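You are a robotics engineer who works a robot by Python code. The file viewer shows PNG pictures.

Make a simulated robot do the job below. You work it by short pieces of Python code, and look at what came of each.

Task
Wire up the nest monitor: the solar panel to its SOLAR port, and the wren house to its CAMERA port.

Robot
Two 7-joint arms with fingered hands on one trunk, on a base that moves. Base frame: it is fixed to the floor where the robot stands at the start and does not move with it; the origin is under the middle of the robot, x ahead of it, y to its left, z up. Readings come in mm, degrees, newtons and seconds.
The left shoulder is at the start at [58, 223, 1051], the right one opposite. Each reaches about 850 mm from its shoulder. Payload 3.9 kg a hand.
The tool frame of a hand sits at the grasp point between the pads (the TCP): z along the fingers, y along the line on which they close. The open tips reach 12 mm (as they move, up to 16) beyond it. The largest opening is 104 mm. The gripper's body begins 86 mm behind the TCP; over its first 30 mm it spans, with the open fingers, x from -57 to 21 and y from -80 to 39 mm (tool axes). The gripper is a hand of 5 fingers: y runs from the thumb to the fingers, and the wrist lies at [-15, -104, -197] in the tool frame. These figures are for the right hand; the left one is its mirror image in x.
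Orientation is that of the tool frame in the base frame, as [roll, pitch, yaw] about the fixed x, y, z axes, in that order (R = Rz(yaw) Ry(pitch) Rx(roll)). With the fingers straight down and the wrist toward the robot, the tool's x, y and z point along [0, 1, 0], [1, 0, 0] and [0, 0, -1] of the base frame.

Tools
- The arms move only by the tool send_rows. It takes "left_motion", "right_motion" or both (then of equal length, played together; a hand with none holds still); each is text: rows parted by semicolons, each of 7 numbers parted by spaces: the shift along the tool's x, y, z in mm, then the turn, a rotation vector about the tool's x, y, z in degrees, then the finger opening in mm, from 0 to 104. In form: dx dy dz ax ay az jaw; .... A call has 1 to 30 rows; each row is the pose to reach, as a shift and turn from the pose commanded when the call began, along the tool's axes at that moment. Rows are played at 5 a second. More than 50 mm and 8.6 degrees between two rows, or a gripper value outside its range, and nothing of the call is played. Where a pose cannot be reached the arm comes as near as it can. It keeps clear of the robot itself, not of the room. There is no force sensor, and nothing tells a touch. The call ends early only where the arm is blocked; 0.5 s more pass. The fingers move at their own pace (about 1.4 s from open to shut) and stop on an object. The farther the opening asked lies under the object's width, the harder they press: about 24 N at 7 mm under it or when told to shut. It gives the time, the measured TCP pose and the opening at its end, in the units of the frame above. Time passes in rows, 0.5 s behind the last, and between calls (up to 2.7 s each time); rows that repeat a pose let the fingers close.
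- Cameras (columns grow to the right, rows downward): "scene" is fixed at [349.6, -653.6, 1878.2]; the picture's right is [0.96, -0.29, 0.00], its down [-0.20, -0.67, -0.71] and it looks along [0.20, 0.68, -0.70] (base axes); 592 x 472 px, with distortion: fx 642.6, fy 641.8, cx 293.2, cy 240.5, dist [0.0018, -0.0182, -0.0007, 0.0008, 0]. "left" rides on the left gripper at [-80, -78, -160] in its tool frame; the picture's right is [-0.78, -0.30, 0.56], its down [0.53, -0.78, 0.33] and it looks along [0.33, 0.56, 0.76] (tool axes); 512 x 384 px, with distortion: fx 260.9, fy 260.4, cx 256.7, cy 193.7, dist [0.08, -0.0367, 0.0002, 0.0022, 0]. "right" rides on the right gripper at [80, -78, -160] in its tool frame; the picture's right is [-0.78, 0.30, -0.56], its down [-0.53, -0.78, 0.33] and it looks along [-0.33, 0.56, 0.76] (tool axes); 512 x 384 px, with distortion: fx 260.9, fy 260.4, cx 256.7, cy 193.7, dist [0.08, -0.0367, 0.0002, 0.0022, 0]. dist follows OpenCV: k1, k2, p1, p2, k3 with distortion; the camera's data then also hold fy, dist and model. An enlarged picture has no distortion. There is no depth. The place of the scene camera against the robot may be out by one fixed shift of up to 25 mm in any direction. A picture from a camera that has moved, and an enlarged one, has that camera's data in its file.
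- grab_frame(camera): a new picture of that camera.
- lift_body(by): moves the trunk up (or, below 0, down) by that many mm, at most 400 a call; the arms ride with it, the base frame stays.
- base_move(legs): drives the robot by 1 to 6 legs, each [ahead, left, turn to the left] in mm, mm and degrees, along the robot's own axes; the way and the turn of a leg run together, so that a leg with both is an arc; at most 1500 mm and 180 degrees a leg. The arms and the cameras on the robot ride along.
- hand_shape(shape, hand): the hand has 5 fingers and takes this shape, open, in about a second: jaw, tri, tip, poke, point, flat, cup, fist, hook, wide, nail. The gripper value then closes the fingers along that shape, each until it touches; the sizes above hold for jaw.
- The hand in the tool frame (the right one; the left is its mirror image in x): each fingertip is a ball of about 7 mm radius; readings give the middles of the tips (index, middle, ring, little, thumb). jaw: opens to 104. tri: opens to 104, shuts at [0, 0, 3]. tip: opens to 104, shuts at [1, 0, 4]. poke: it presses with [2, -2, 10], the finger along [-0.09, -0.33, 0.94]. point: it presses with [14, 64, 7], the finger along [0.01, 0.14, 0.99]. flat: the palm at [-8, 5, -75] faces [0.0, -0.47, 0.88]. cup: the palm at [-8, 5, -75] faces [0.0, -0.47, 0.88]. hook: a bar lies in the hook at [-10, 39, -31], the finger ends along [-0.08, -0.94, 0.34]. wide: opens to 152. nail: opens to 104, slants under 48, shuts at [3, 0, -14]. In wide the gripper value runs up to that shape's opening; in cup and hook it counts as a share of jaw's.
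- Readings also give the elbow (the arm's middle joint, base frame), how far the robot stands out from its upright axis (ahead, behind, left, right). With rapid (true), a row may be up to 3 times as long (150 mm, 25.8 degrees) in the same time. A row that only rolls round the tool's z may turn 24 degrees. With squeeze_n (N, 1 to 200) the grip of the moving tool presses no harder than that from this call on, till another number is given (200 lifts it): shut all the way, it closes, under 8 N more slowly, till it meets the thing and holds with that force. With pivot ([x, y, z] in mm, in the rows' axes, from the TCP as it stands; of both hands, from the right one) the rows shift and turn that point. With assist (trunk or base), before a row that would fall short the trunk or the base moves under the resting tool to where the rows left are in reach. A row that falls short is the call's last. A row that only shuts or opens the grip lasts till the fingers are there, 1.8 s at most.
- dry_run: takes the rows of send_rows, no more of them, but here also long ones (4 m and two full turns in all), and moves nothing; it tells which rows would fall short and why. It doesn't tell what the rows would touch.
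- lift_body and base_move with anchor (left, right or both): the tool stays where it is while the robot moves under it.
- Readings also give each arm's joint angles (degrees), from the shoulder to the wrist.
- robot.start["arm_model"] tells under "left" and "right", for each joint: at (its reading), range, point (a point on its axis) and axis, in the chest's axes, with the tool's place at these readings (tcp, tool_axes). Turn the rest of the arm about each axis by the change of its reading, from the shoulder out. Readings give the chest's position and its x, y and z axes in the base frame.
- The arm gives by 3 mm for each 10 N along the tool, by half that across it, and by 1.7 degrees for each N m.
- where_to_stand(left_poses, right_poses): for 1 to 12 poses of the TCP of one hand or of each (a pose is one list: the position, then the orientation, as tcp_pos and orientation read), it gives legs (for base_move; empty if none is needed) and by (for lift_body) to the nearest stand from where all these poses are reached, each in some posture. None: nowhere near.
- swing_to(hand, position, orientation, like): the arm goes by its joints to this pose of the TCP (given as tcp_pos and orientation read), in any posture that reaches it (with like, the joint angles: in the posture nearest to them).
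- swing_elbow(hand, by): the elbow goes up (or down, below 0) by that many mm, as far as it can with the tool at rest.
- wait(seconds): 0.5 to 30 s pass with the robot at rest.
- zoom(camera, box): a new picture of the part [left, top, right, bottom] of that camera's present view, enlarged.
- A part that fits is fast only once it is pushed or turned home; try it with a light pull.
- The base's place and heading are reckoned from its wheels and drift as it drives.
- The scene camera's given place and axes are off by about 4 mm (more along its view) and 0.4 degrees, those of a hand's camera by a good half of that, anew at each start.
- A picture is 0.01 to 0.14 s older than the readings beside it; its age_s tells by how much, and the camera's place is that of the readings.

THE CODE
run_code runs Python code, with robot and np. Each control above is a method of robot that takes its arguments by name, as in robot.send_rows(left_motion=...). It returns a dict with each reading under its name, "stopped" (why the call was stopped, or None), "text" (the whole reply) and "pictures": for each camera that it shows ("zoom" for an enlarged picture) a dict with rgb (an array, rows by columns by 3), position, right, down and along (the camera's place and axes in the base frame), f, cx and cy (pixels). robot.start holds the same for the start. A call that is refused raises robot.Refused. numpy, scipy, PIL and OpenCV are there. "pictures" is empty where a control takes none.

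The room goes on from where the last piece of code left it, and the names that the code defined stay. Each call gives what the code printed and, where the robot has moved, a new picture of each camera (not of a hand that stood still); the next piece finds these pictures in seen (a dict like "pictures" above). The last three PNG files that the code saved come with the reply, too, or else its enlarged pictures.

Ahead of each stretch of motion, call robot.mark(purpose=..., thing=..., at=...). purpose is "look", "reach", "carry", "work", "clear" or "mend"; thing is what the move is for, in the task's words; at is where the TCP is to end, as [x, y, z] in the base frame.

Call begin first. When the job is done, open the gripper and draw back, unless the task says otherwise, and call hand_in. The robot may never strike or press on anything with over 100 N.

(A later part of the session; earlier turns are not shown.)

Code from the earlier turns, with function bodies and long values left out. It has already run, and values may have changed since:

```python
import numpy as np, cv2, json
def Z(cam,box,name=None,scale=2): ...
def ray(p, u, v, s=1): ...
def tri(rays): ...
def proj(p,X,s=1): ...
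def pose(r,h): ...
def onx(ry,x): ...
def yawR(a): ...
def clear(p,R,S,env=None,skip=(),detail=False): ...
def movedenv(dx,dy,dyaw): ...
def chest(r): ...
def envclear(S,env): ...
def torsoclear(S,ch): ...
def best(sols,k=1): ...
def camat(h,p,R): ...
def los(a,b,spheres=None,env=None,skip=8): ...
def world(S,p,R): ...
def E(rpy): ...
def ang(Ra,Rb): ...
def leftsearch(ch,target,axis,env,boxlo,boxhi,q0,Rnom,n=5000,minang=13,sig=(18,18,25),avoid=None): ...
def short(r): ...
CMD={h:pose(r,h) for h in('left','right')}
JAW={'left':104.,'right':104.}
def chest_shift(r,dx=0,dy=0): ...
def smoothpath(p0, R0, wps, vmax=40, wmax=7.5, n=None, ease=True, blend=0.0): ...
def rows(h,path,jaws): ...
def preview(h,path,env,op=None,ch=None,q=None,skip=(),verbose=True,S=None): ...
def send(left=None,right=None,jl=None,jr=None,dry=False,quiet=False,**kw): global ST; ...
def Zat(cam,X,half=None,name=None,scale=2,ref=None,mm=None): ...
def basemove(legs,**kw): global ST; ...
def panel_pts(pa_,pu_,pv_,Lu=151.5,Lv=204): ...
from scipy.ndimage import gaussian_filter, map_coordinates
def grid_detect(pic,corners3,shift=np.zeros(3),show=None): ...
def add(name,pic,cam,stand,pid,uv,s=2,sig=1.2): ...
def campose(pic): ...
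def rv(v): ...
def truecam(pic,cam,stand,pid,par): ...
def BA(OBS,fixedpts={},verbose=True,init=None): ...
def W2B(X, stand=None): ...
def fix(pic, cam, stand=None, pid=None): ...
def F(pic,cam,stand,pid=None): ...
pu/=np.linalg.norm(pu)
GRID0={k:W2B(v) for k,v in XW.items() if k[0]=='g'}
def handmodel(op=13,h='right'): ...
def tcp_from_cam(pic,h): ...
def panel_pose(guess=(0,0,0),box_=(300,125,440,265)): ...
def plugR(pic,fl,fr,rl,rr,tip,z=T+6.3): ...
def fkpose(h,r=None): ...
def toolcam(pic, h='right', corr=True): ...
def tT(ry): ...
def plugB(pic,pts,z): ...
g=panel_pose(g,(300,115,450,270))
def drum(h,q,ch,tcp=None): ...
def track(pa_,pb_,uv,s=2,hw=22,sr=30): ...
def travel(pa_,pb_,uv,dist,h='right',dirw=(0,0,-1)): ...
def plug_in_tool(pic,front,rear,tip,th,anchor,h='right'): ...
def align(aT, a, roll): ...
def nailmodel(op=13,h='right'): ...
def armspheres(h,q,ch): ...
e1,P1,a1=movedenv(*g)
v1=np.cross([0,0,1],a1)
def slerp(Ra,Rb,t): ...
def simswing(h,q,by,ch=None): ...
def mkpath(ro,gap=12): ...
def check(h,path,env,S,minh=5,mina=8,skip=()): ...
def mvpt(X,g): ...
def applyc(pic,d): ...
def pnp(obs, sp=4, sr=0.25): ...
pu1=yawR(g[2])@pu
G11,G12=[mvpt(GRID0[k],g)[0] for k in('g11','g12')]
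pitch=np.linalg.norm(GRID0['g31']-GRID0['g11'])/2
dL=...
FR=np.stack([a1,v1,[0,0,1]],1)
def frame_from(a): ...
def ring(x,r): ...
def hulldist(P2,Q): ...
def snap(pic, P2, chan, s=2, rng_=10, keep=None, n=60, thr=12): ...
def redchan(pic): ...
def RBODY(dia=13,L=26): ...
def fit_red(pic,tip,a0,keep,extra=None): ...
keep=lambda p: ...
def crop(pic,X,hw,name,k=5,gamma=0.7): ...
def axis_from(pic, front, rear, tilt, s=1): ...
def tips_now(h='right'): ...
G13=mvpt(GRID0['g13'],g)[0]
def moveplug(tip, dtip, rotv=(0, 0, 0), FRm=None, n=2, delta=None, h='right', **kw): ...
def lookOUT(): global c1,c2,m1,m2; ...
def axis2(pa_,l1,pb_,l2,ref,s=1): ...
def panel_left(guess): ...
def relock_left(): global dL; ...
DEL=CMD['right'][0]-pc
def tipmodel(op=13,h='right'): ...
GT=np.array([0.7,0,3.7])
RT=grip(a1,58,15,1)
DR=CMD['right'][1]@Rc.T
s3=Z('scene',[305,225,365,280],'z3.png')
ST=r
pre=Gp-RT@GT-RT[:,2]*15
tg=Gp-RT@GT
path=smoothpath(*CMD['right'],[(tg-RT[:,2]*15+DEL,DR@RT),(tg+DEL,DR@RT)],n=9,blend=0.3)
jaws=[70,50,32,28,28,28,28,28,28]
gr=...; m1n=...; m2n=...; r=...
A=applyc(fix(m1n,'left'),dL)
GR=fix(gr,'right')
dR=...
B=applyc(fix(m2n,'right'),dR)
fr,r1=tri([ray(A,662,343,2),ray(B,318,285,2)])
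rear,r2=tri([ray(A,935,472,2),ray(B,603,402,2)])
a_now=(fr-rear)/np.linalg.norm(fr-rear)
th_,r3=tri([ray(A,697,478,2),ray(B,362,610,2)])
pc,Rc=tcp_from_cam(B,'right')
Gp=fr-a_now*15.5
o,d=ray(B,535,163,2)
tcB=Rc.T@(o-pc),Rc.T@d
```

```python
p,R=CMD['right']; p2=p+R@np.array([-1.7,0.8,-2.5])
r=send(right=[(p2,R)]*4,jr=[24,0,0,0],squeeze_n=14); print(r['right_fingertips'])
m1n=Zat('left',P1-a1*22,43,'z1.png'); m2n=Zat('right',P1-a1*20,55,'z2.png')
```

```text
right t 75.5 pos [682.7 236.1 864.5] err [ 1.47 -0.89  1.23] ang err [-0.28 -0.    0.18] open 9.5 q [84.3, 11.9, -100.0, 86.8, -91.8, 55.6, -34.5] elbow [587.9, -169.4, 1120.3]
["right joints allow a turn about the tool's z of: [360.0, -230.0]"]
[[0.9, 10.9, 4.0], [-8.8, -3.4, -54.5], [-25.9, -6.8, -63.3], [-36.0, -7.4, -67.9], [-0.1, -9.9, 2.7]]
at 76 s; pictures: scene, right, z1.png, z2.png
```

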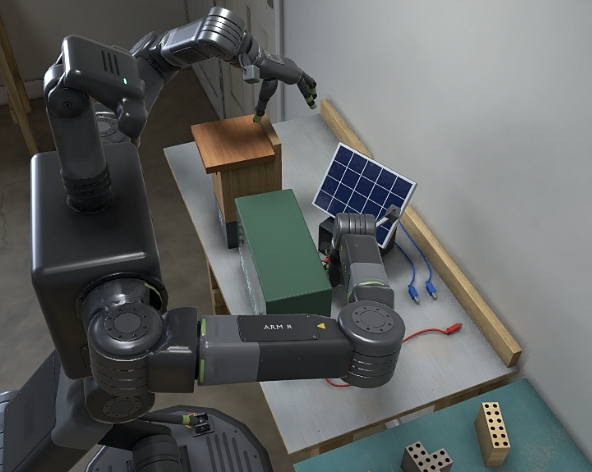

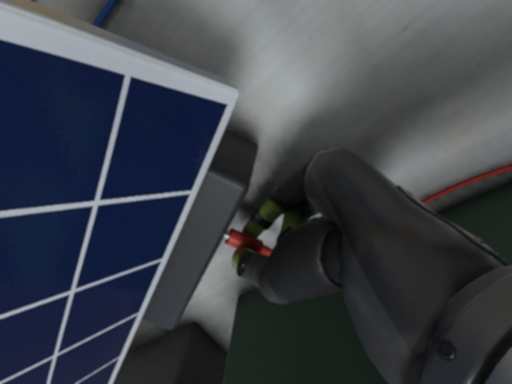

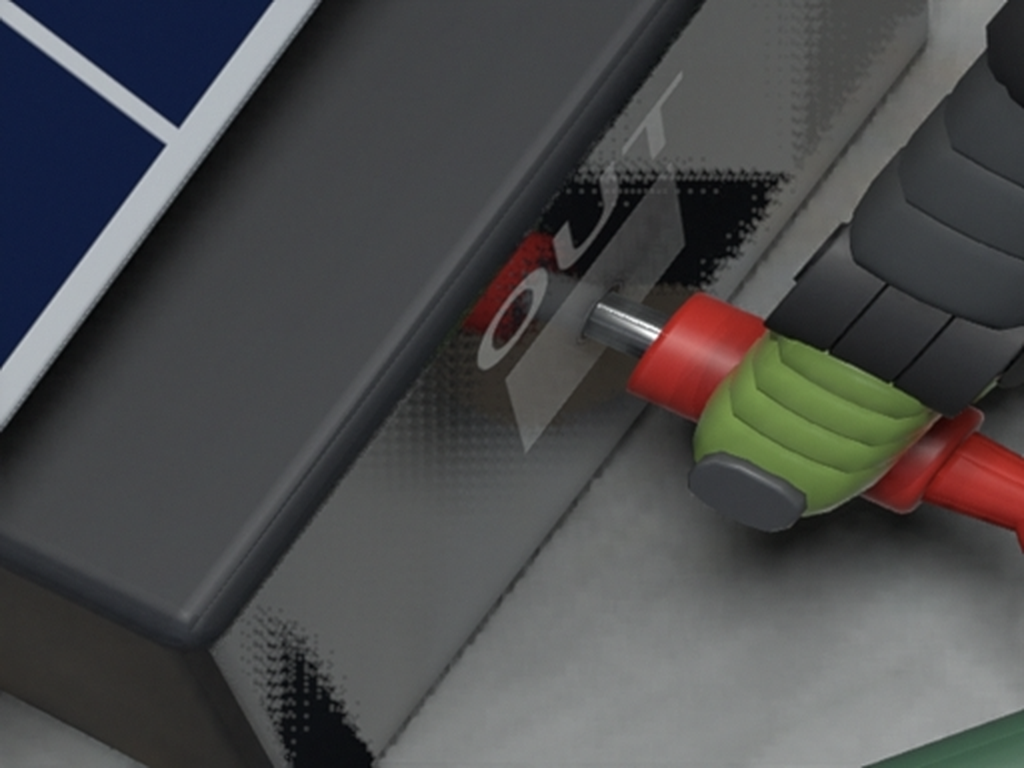

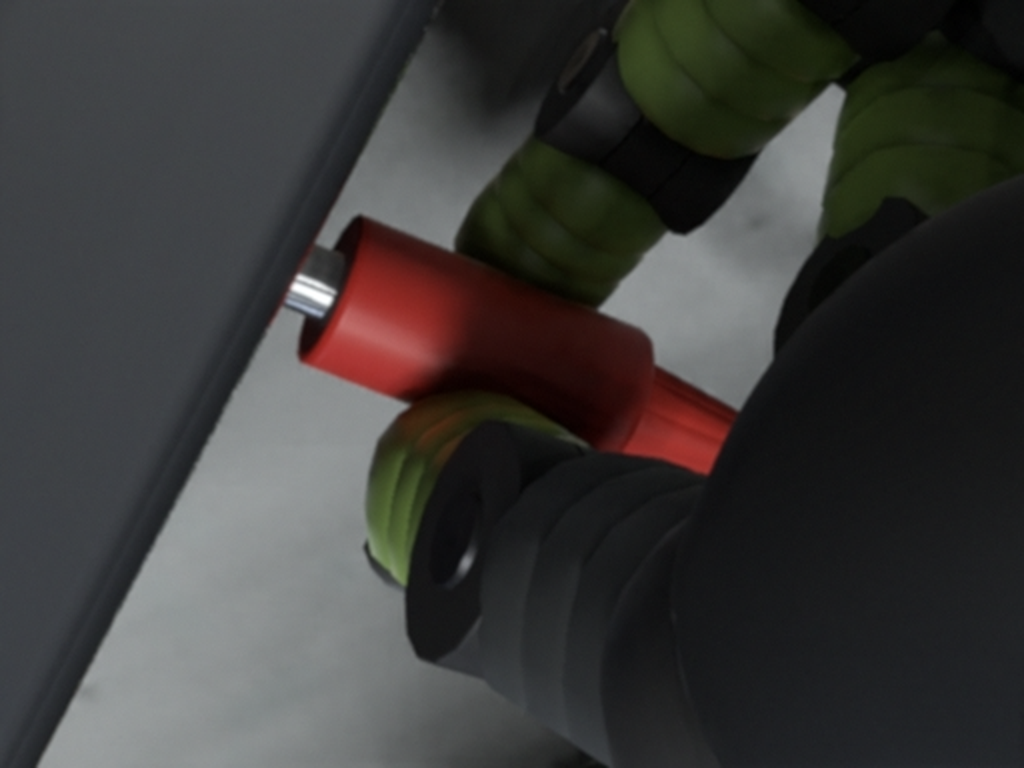

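```python
A=applyc(fix(m1n,'left'),dL); B=applyc(fix(m2n,'right'),dR)
a_now=axis2(A,((629,389),(893,509)),B,((365,215),(636,329)),a1,s=2); an=np.degrees(np.arcsin(a_now@FR))[1:]; print(an)
cor=(a_now@FR)[1:]*22; print(cor)
robot.mark(purpose='work',thing='red plug into the solar panel OUT port',at=(CMD['right'][0]+a1*8).round().tolist())
p,R=CMD['right']
path=[(p+FR@np.array([d,*(cor*k)]),R) for d,k in[(0.2,.5),(0.6,1),(2.5,1),(4.5,1),(6.5,1)]]
r=send(right=path); print(r['right_fingertips'])
m1n=Zat('left',P1-a1*22,43,'z1.png'); m2n=Zat('right',P1-a1*20,55,'z2.png')
```

```text
[-1.85  5.21]
[-0.71  2.  ]
right t 76.8 pos [684.  236.3 865.3] err [-3.22 -3.32  0.03] ang err [-0.3   0.41  0.29] open 9.6 q [84.3, 11.5, -99.7, 85.6, -90.9, 56.2, -35.5] elbow [588.5, -167.4, 1118.8]
["right joints allow a turn about the tool's z of: [110.0, -220.0]"]
[[0.9, 10.9, 4.0], [-9.7, -2.2, -58.7], [-25.0, -4.7, -64.9], [-37.6, -6.3, -70.0], [-0.9, -10.3, 2.8]]
at 77 s; pictures: scene, z1.png, z2.png
```

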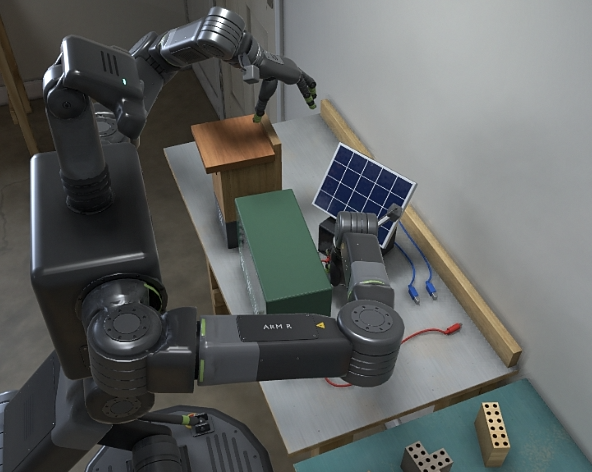

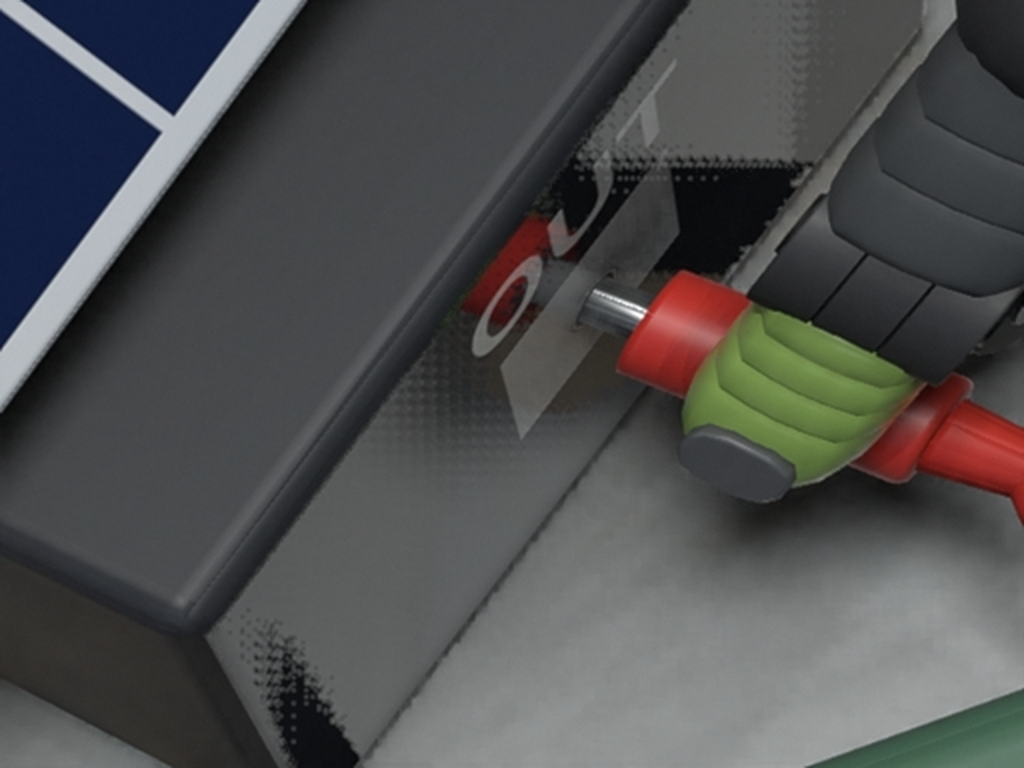

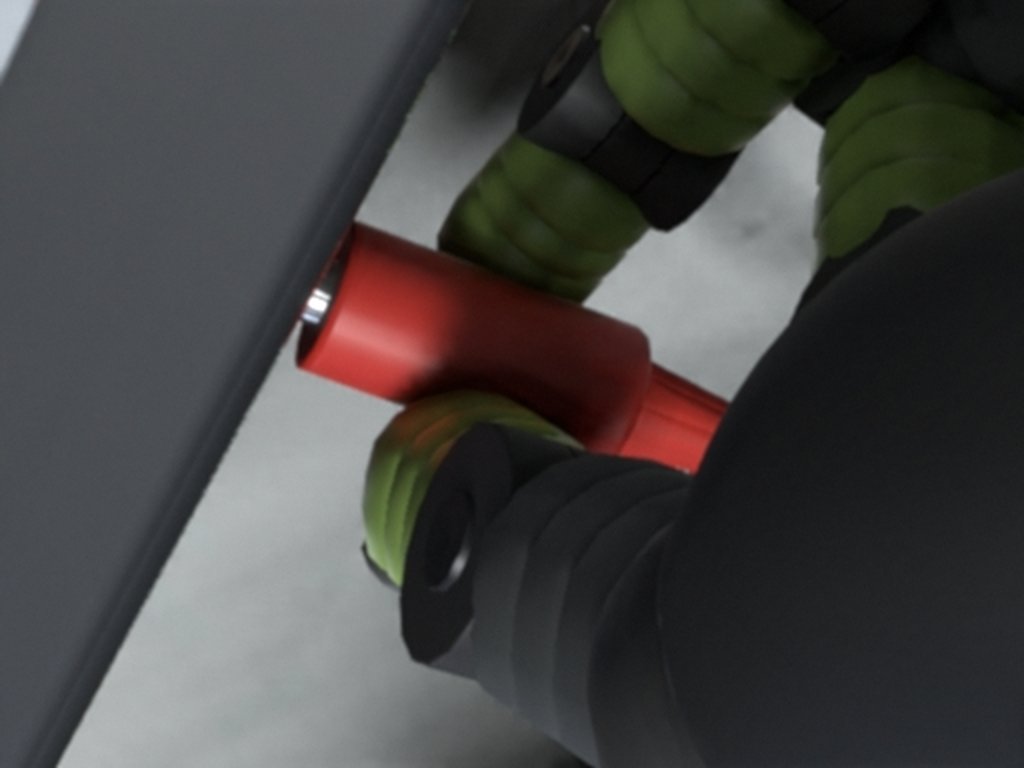

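```python
g2_=panel_pose(g,(300,115,450,270)); relock_left()
A=applyc(fix(m1n,'left'),dL); B=applyc(fix(m2n,'right'),dR)
a_now=axis2(A,((617,371),(888,481)),B,((357,222),(634,326)),a1,s=2); print(np.degrees(np.arcsin(a_now@FR))[1:])
print('port px',proj(A,P1,2), 'front', (tri([ray(A,650,322,2),(P1,a_now)])[0]-P1)@FR)
pc,Rc=tcp_from_cam(B,'right'); print(clear(pc,Rc,tipmodel(10),e1,detail=True)); print(envclear(armspheres('right',ST['right_joint angles'],chest(ST))[0],e1))
s3=Z('scene',[300,185,420,300],'z1.png'); l3=Z('left',[400,40,512,240],'z2.png'); m1n=Zat('left',P1-a1*22,43)
c1=crop(applyc(fix(m1n,'left'),dL),P1-a1*4,70,'z3.png',k=8)
```

```text
panel dx,dy,yaw [22.57, -1.72, 23.91] n 8 rms px 0.05
dL [ 0.12  2.06 -0.38 -0.09  0.02 -0.01] 12
[0.89 4.98]
port px [[595.94 297.82]] front [-5.27  0.03 -0.49]
{'monitor': (28.0, [-40.0, -36.0, -108.0]), 'sbase': (13.7, [1.0, 10.0, 5.0]), 'panel': (45.1, [83.0, -86.0, -168.0]), 'wren': (132.8, [0.0, -10.0, 3.0]), 'roof': (200.0, [-15.0, -72.0, -154.0]), 'table': (23.0, [2.0, 23.0, -9.0]), 'rail': (178.0, [9.0, 22.0, -88.0]), 'wall': (137.6, [83.0, -86.0, -168.0]), 'teal': (293.3, [-16.0, 22.0, -88.0]), 'bricks': (283.5, [-15.0, -104.0, -197.0])}
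(24.4, 'monitor')
at 77 s; pictures: z1.png, z2.png, z3.png
```

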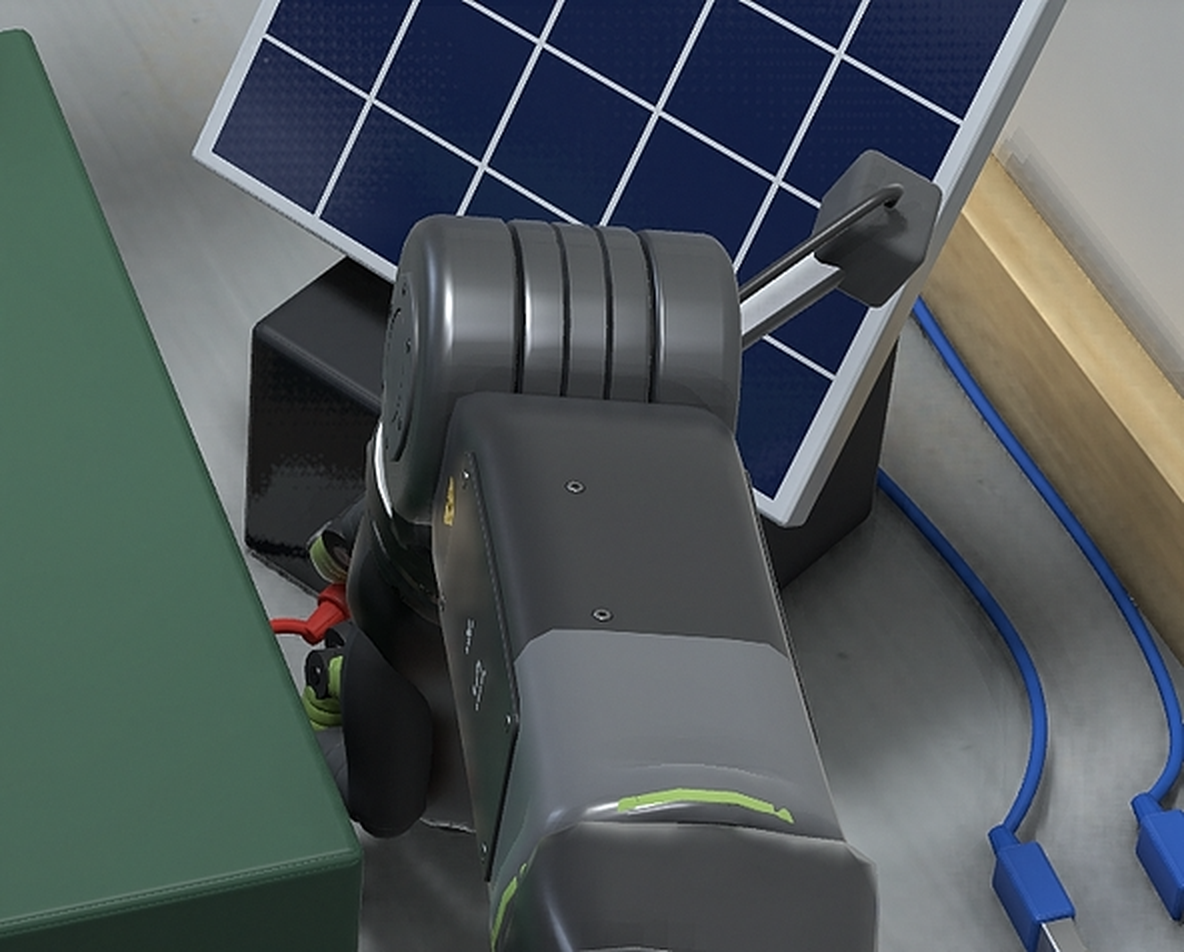

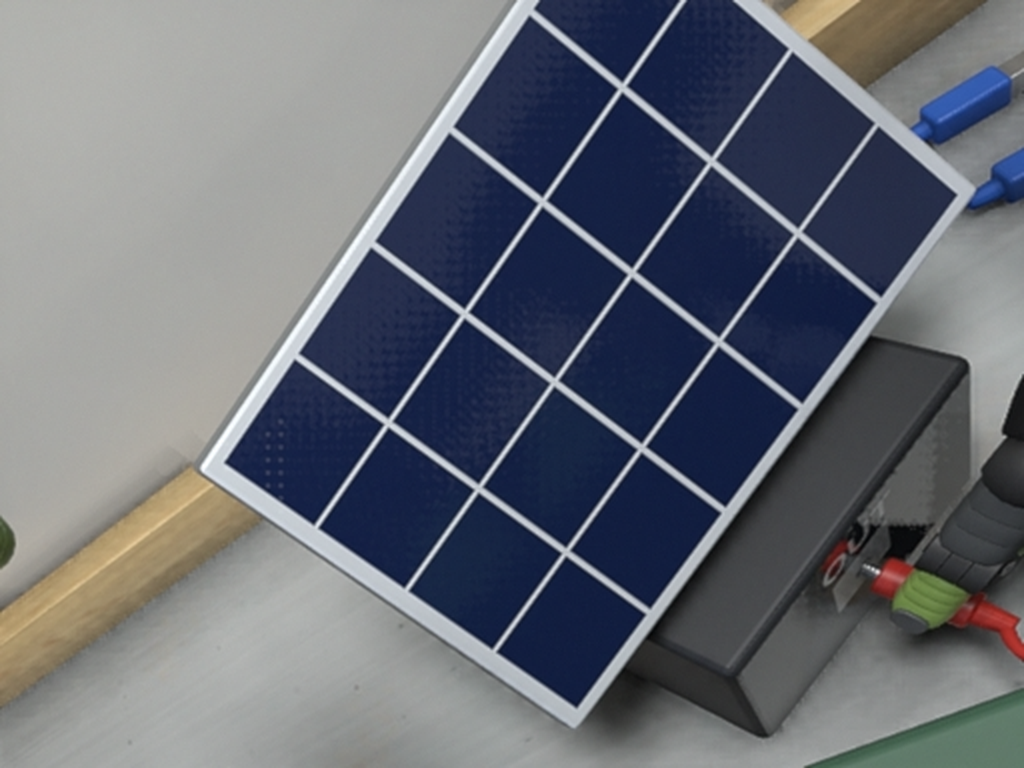

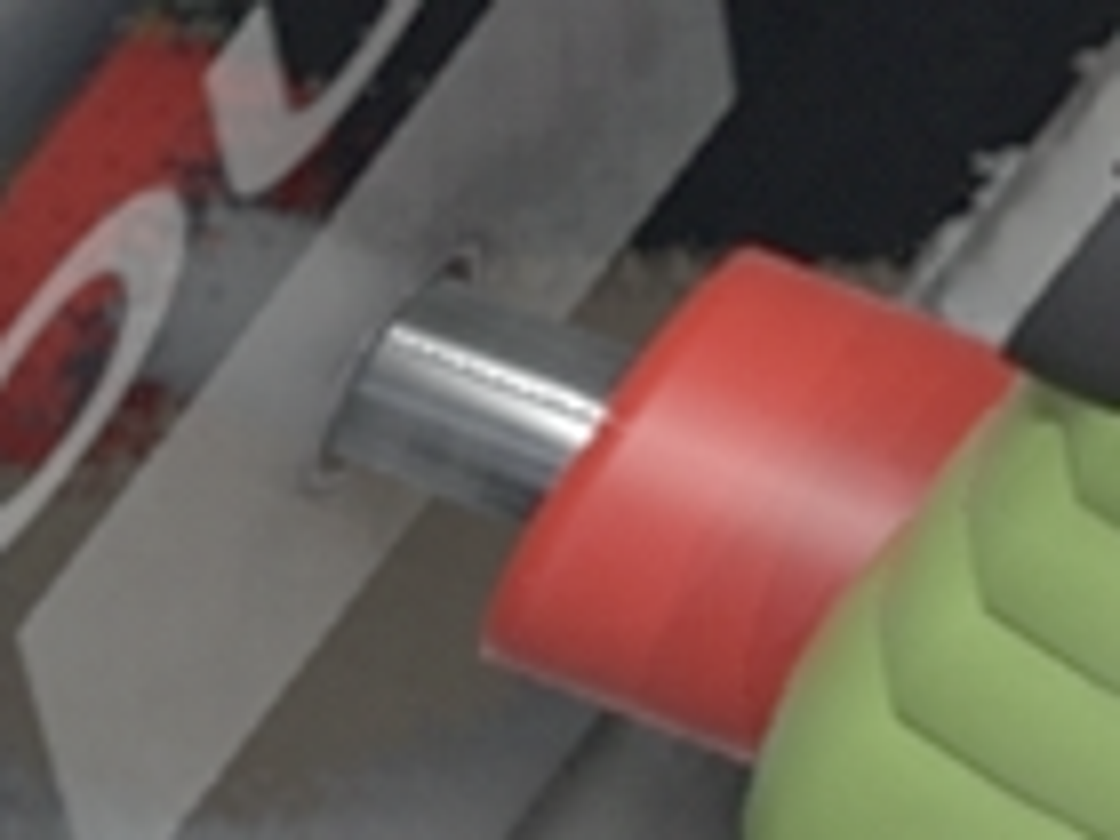

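```python
def lookOUT2(n='z1.png'):
    global m1n,m2n,A,B
    m1n=Zat('left',P1-a1*22,43,n); m2n=Zat('right',P1-a1*20,55,'z2.png')
    A=applyc(fix(m1n,'left'),dL); B=applyc(fix(m2n,'right'),dR)
p,R=CMD['right']
path=[(p+FR@np.array(d),R) for d in[(0,.1,1.2),(0,.2,2.5)]]
r=send(right=path); print(r['right_fingertips']); lookOUT2()
```

```text
right t 77.5 pos [684.6 237.2 867.2] err [-2.52 -2.6  -0.57] ang err [-0.39  0.38  0.48] open 9.4 q [84.5, 11.5, -99.6, 85.7, -90.9, 56.4, -35.4] elbow [585.3, -163.9, 1120.4]
["right joints allow a turn about the tool's z of: [110.0, -230.0]"]
[[1.1, 11.3, 4.8], [-9.7, -2.2, -58.7], [-25.5, -3.7, -65.8], [-36.4, -4.6, -71.2], [0.5, -10.2, 1.7]]
at 78 s; pictures: scene, z1.png, z2.png
```

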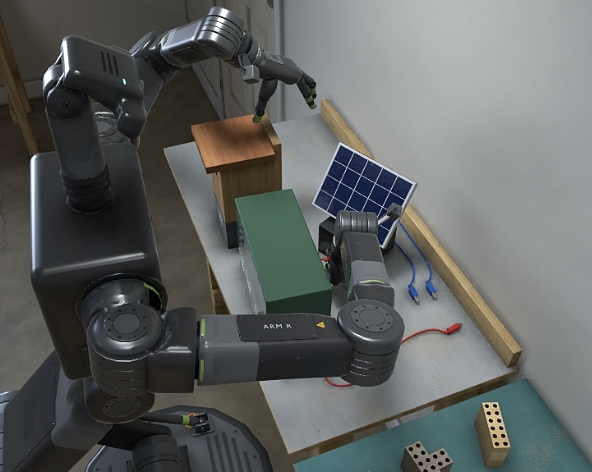

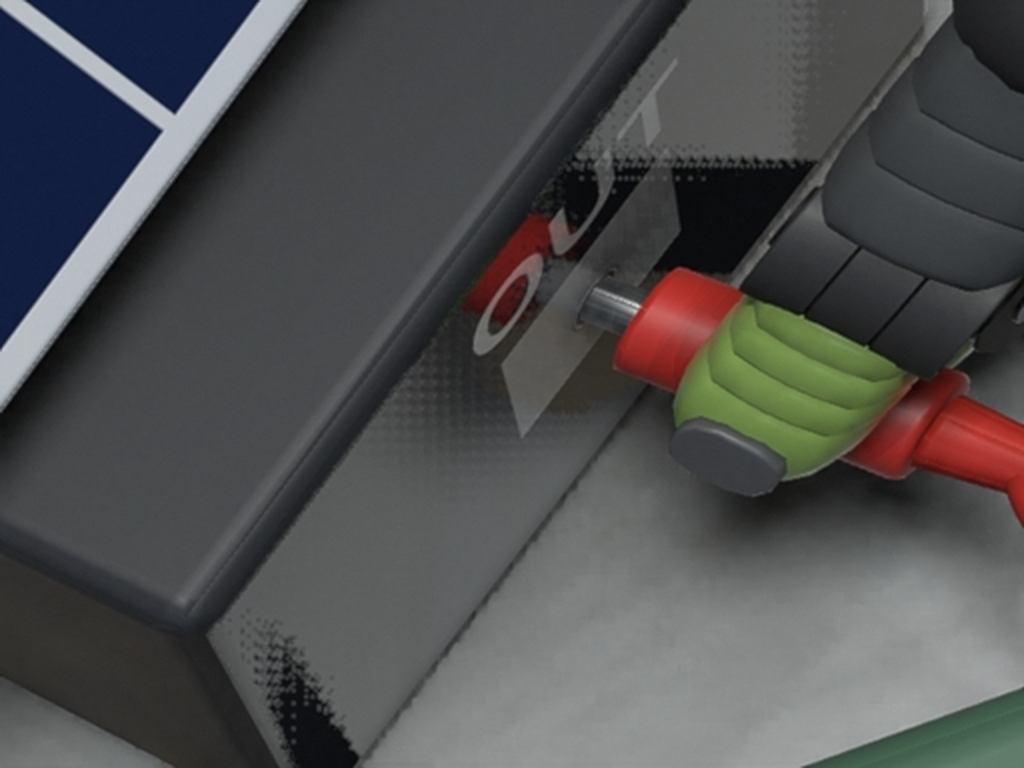

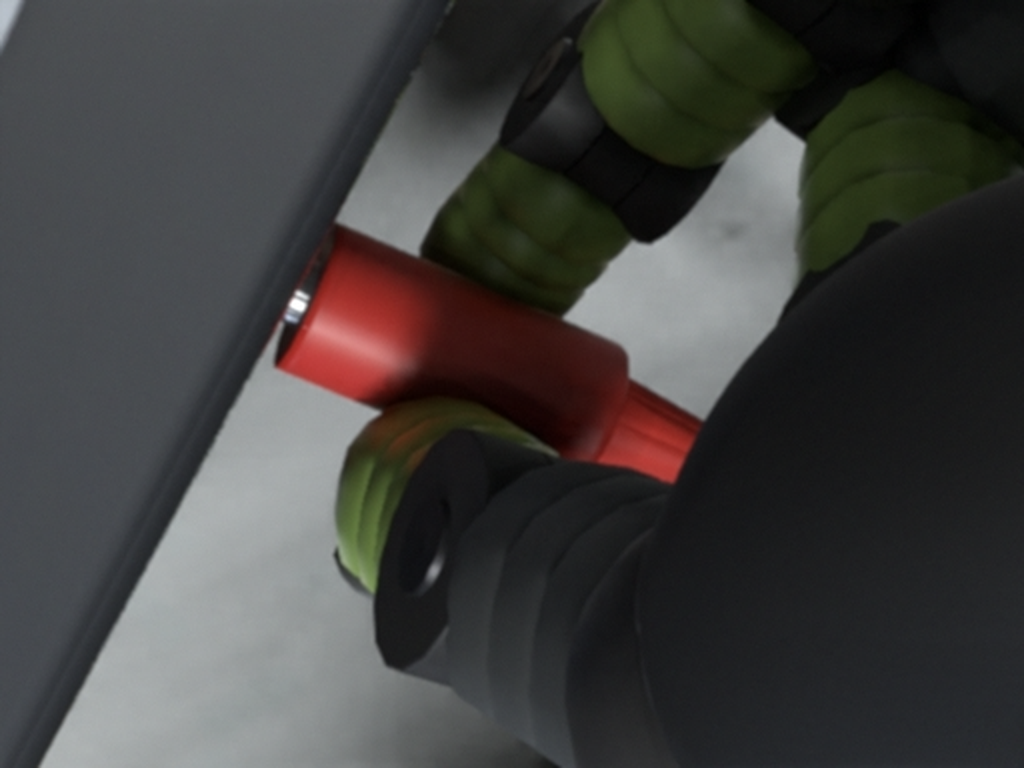

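```python
a_now=axis2(A,((614,368),(888,477)),B,((337,224),(612,340)),a1,s=2); print(np.degrees(np.arcsin(a_now@FR))[1:])
print('front', (tri([ray(A,646,319,2),(P1,a_now)])[0]-P1)@FR)
def edge_line(pic,p0,p1,chan=None,s=2,rng_=7):
    ch_=redchan(pic) if chan is None else chan; p0=np.array(p0,float);p1=np.array(p1,float); d=(p1-p0)/np.linalg.norm(p1-p0); nn=np.array([d[1],-d[0]]); P=[];W=[]
    for t in np.linspace(0,1,60):
        p=p0+(p1-p0)*t; o=np.arange(-rng_,rng_+.1,0.25); q=(p+np.outer(o,nn)+0.5)/s-0.5
        pr=map_coordinates(ch_,[q[:,1],q[:,0]],order=3); a,b=pr[:5].mean(),pr[-5:].mean()
        if abs(a-b)<25: continue
        k=np.argmin(np.abs(pr-(a+b)/2)); P.append(p+nn*o[k])
    P=np.array(P)
    for it in range(3):
        c=P.mean(0); v=np.linalg.svd(P-c)[2]; e=np.abs((P-c)@v[1]); P=P[e<=max(np.percentile(e,80),0.4)]
    v0=v[0]*np.sign(v[0]@d); return (tuple(c-v0*100),tuple(c+v0*100)),len(P)
l1,n1_=edge_line(A,(620,370),(885,476)); l2,n2_=edge_line(B,(342,226),(605,337)); print(l1,n1_,l2,n2_)
print(np.degrees(np.arcsin(axis2(A,l1,B,l2,a1,s=2)@FR))[1:])
```

```text
[0.41 1.67]
front [-4.94  0.11 -0.19]
((np.float64(642.1828768621442), np.float64(378.0841478488251)), (np.float64(827.8911583049294), np.float64(452.329916775864))) 20 ((np.float64(347.7443050639617), np.float64(228.4706917565745)), (np.float64(531.4980789284489), np.float64(307.42986215849106))) 25
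[0.18 1.34]
at 78 s; pictures: none, as the robot has not moved
```

```python
p,R=CMD['right']
path=[(p+FR@np.array(d),R) for d in[(1.5,0,.4),(3,0,.8),(4.5,0,1.0)]]
r=send(right=path,squeeze_n=17); print(r['right_fingertips']); g2_=panel_pose(g,(300,115,450,270)); lookOUT2()
```

```text
right t 78.6 pos [686.4 238.1 867.1] err [-4.61 -3.95 -1.67] ang err [-0.55  0.54  0.36] open 9.1 q [84.4, 10.8, -99.4, 84.4, -90.3, 56.8, -36.2] elbow [587.5, -162.8, 1119.8]
["right joints allow a turn about the tool's z of: [100.0, -220.0]"]
[[5.8, 12.1, 3.9], [-9.7, -2.2, -58.7], [-25.5, -3.7, -65.8], [-36.4, -4.6, -71.2], [-1.3, -7.5, 2.0]]
panel dx,dy,yaw [24.13, -0.74, 24.0] n 9 rms px 0.05
at 79 s; pictures: scene, right, z1.png, z2.png
```

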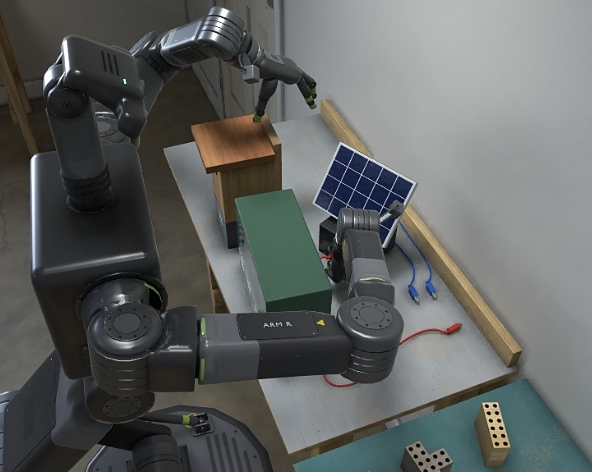

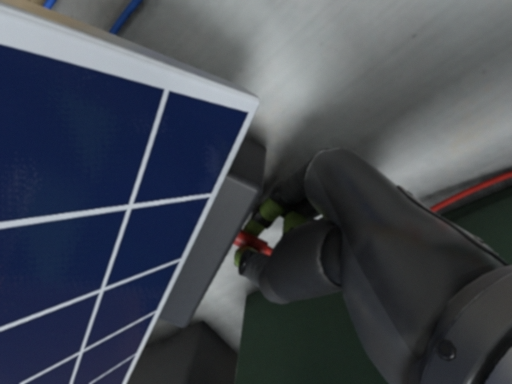

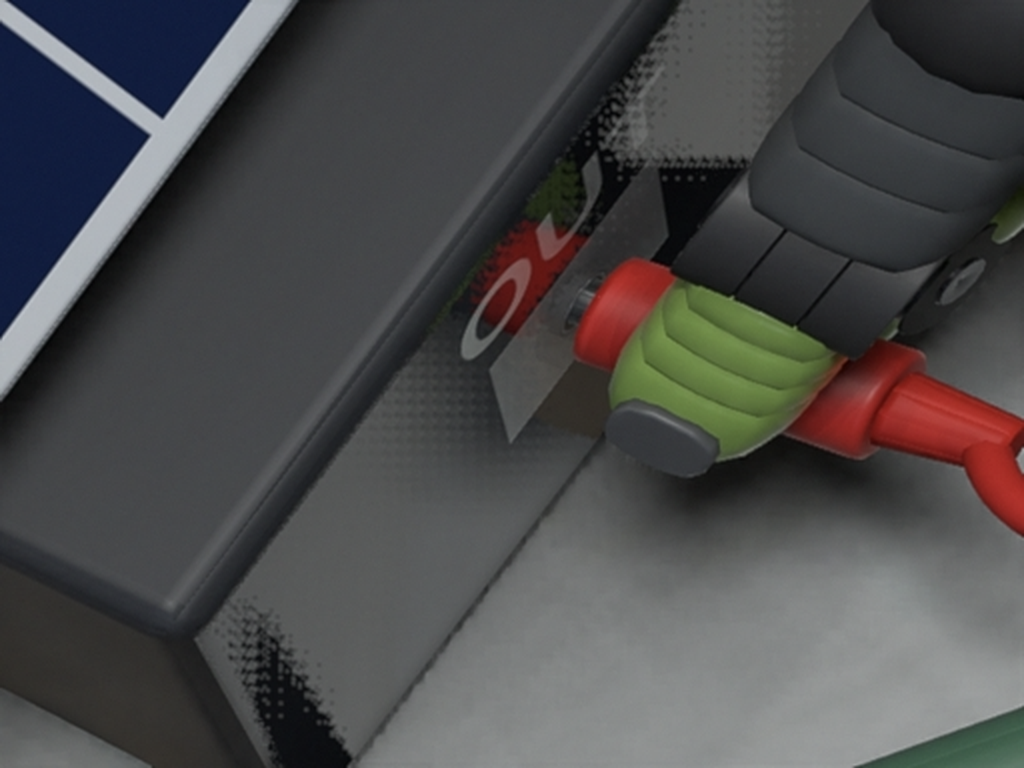

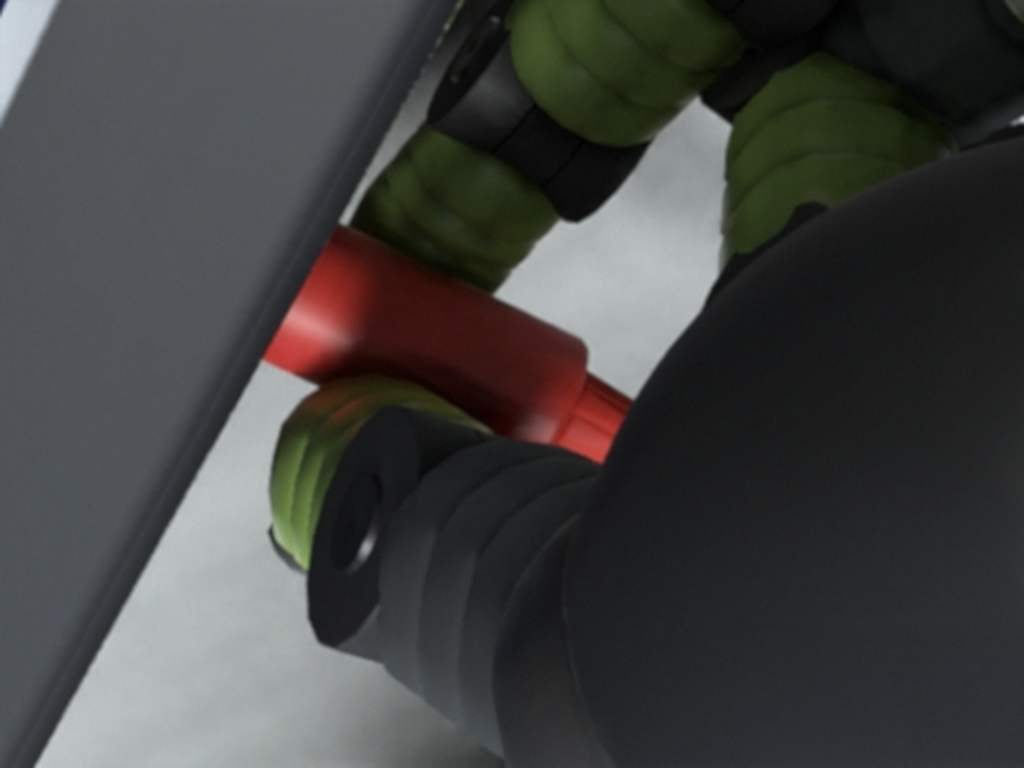

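```python
def refresh_panel():
    global g,e1,P1,a1,v1,FR,G11,G12,G13,pu1
    g=panel_pose(g,(300,115,450,270)); e1,P1,a1=movedenv(*g); v1=np.cross([0,0,1],a1); FR=np.stack([a1,v1,[0,0,1]],1)
    G11,G12,G13=[mvpt(GRID0[k],g)[0] for k in('g11','g12','g13')]; pu1=yawR(g[2])@pu
refresh_panel(); relock_left(); lookOUT2()
l1,n1_=edge_line(A,(580,360),(850,456)); l2,n2_=edge_line(B,(345,226),(570,334)); a_now=axis2(A,l1,B,l2,a1,s=2)
print(n1_,n2_,np.degrees(np.arcsin(a_now@FR))[1:])
c1=crop(A,P1-a1*4,70,'z3.png',k=8); print(proj(c1,P1))
```

```text
panel dx,dy,yaw [24.12, -0.77, 23.97] n 9 rms px 0.05
dL [ 1.1   1.81 -0.32 -0.05  0.01  0.02] 12
16 20 [ 1.06 -4.61]
[[398.62 361.07]]
at 79 s; pictures: z1.png, z2.png, z3.png
```

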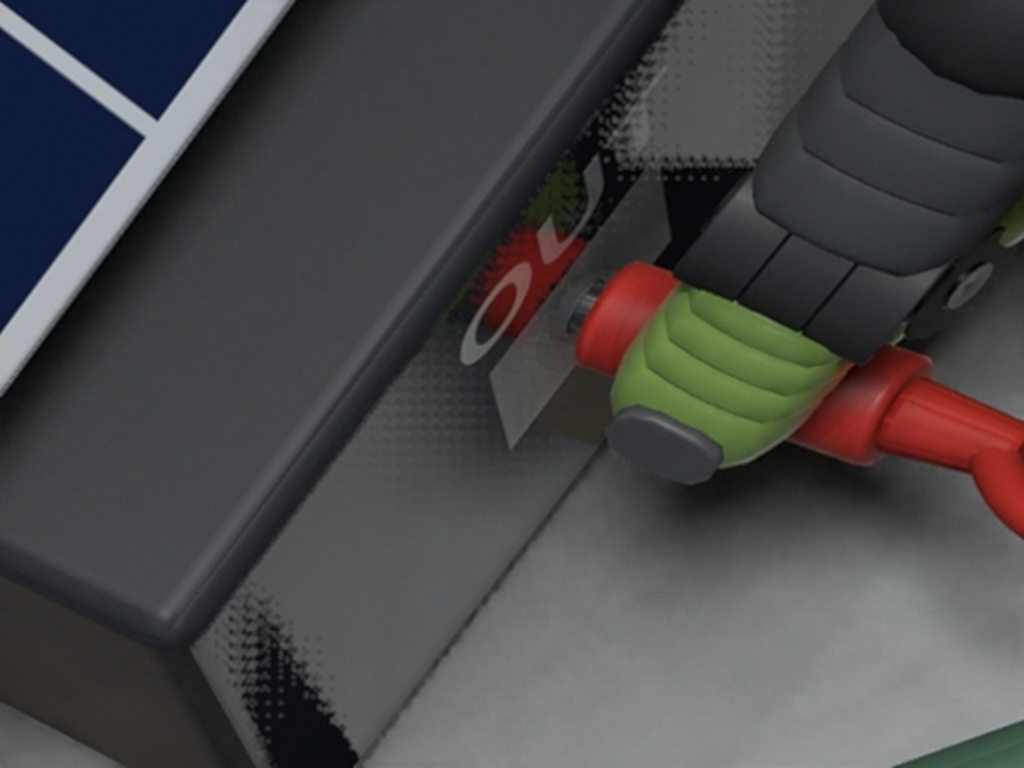

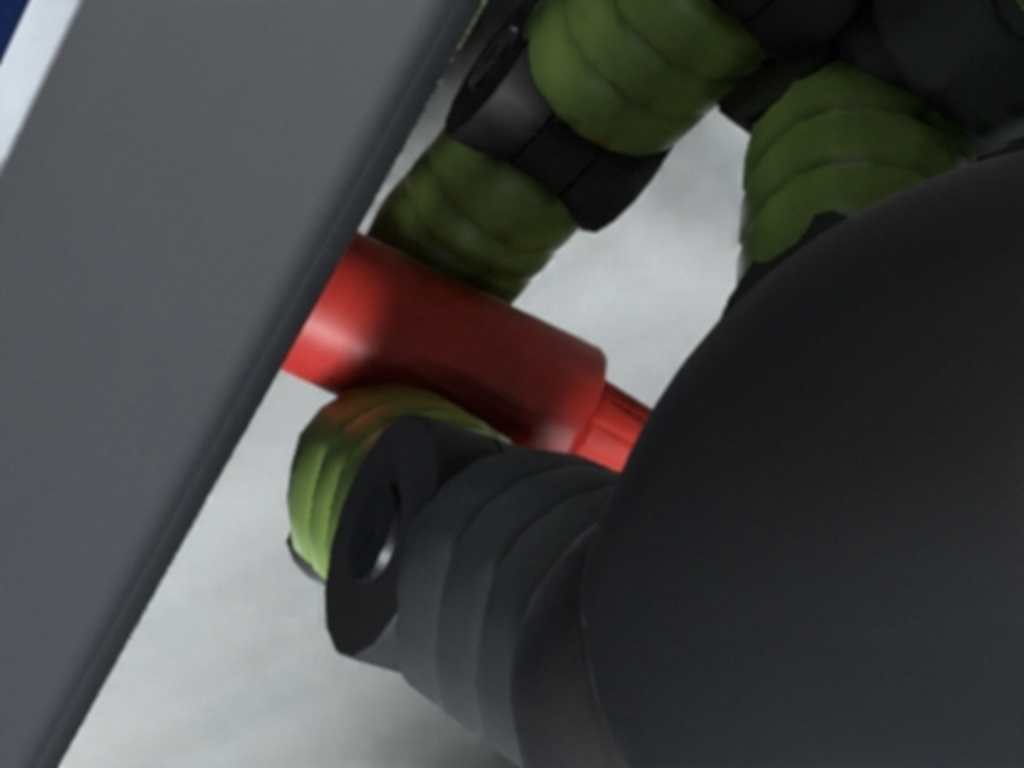

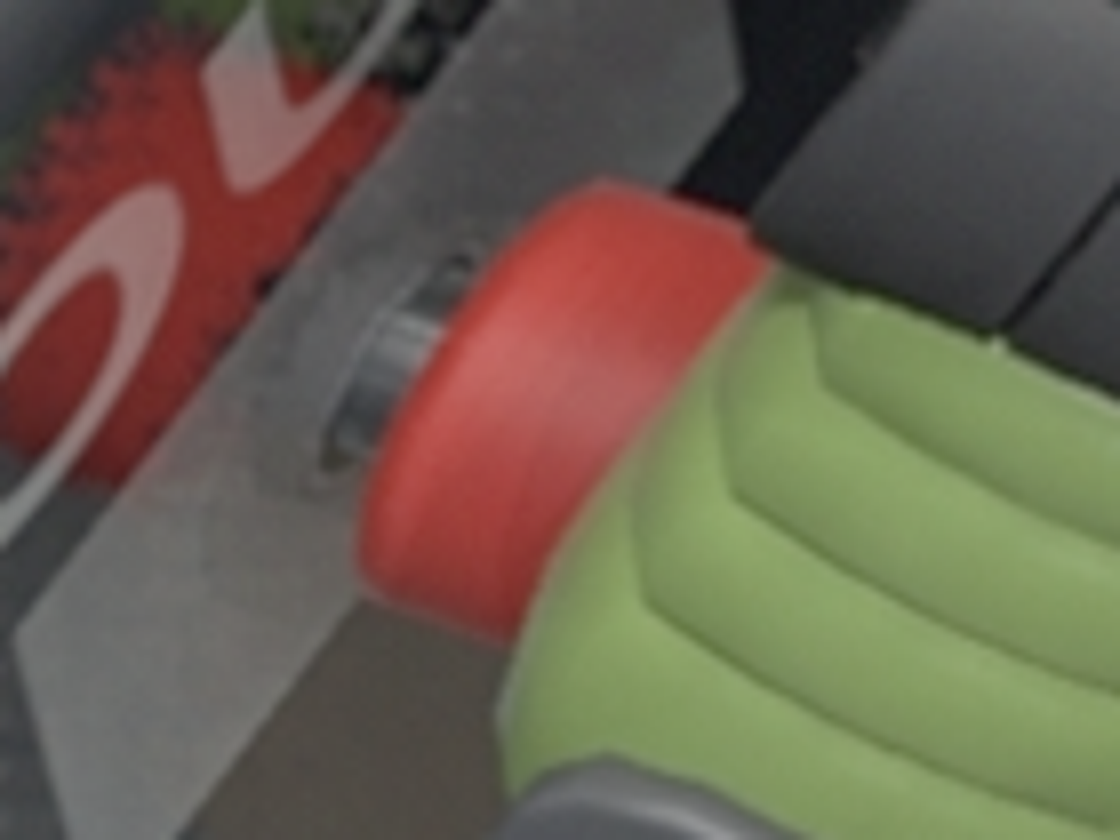

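```python
p,R=CMD['right']
path=[(p+FR@np.array(d),R) for d in[(0.3,.2,-1.0),(1.2,.3,-1.6),(2.5,.3,-1.6)]]
r=send(right=path); print(r['right_fingertips']); refresh_panel(); relock_left(); lookOUT2()
c1=crop(A,P1-a1*4,70,'z3.png',k=8); print(proj(c1,P1))
```

```text
right t 79.9 pos [690.7 241.4 867.1] err [-2.33 -2.16 -0.07] ang err [-0.24  0.22  0.49] open 9.0 q [84.2, 10.5, -99.2, 83.7, -90.4, 56.4, -36.7] elbow [586.5, -162.3, 1118.9]
["right joints allow a turn about the tool's z of: [90.0, -210.0]"]
[[1.2, 11.2, 4.2], [-9.7, -2.2, -58.7], [-25.5, -3.7, -65.8], [-36.4, -4.6, -71.2], [-0.4, -9.7, 2.3]]
panel dx,dy,yaw [24.18, -0.7, 24.07] n 9 rms px 0.12
dL [ 0.02  1.15  0.14 -0.07 -0.01 -0.09] 12
[[402.11 363.97]]
at 80 s; pictures: scene, right, z1.png, z2.png, z3.png
```

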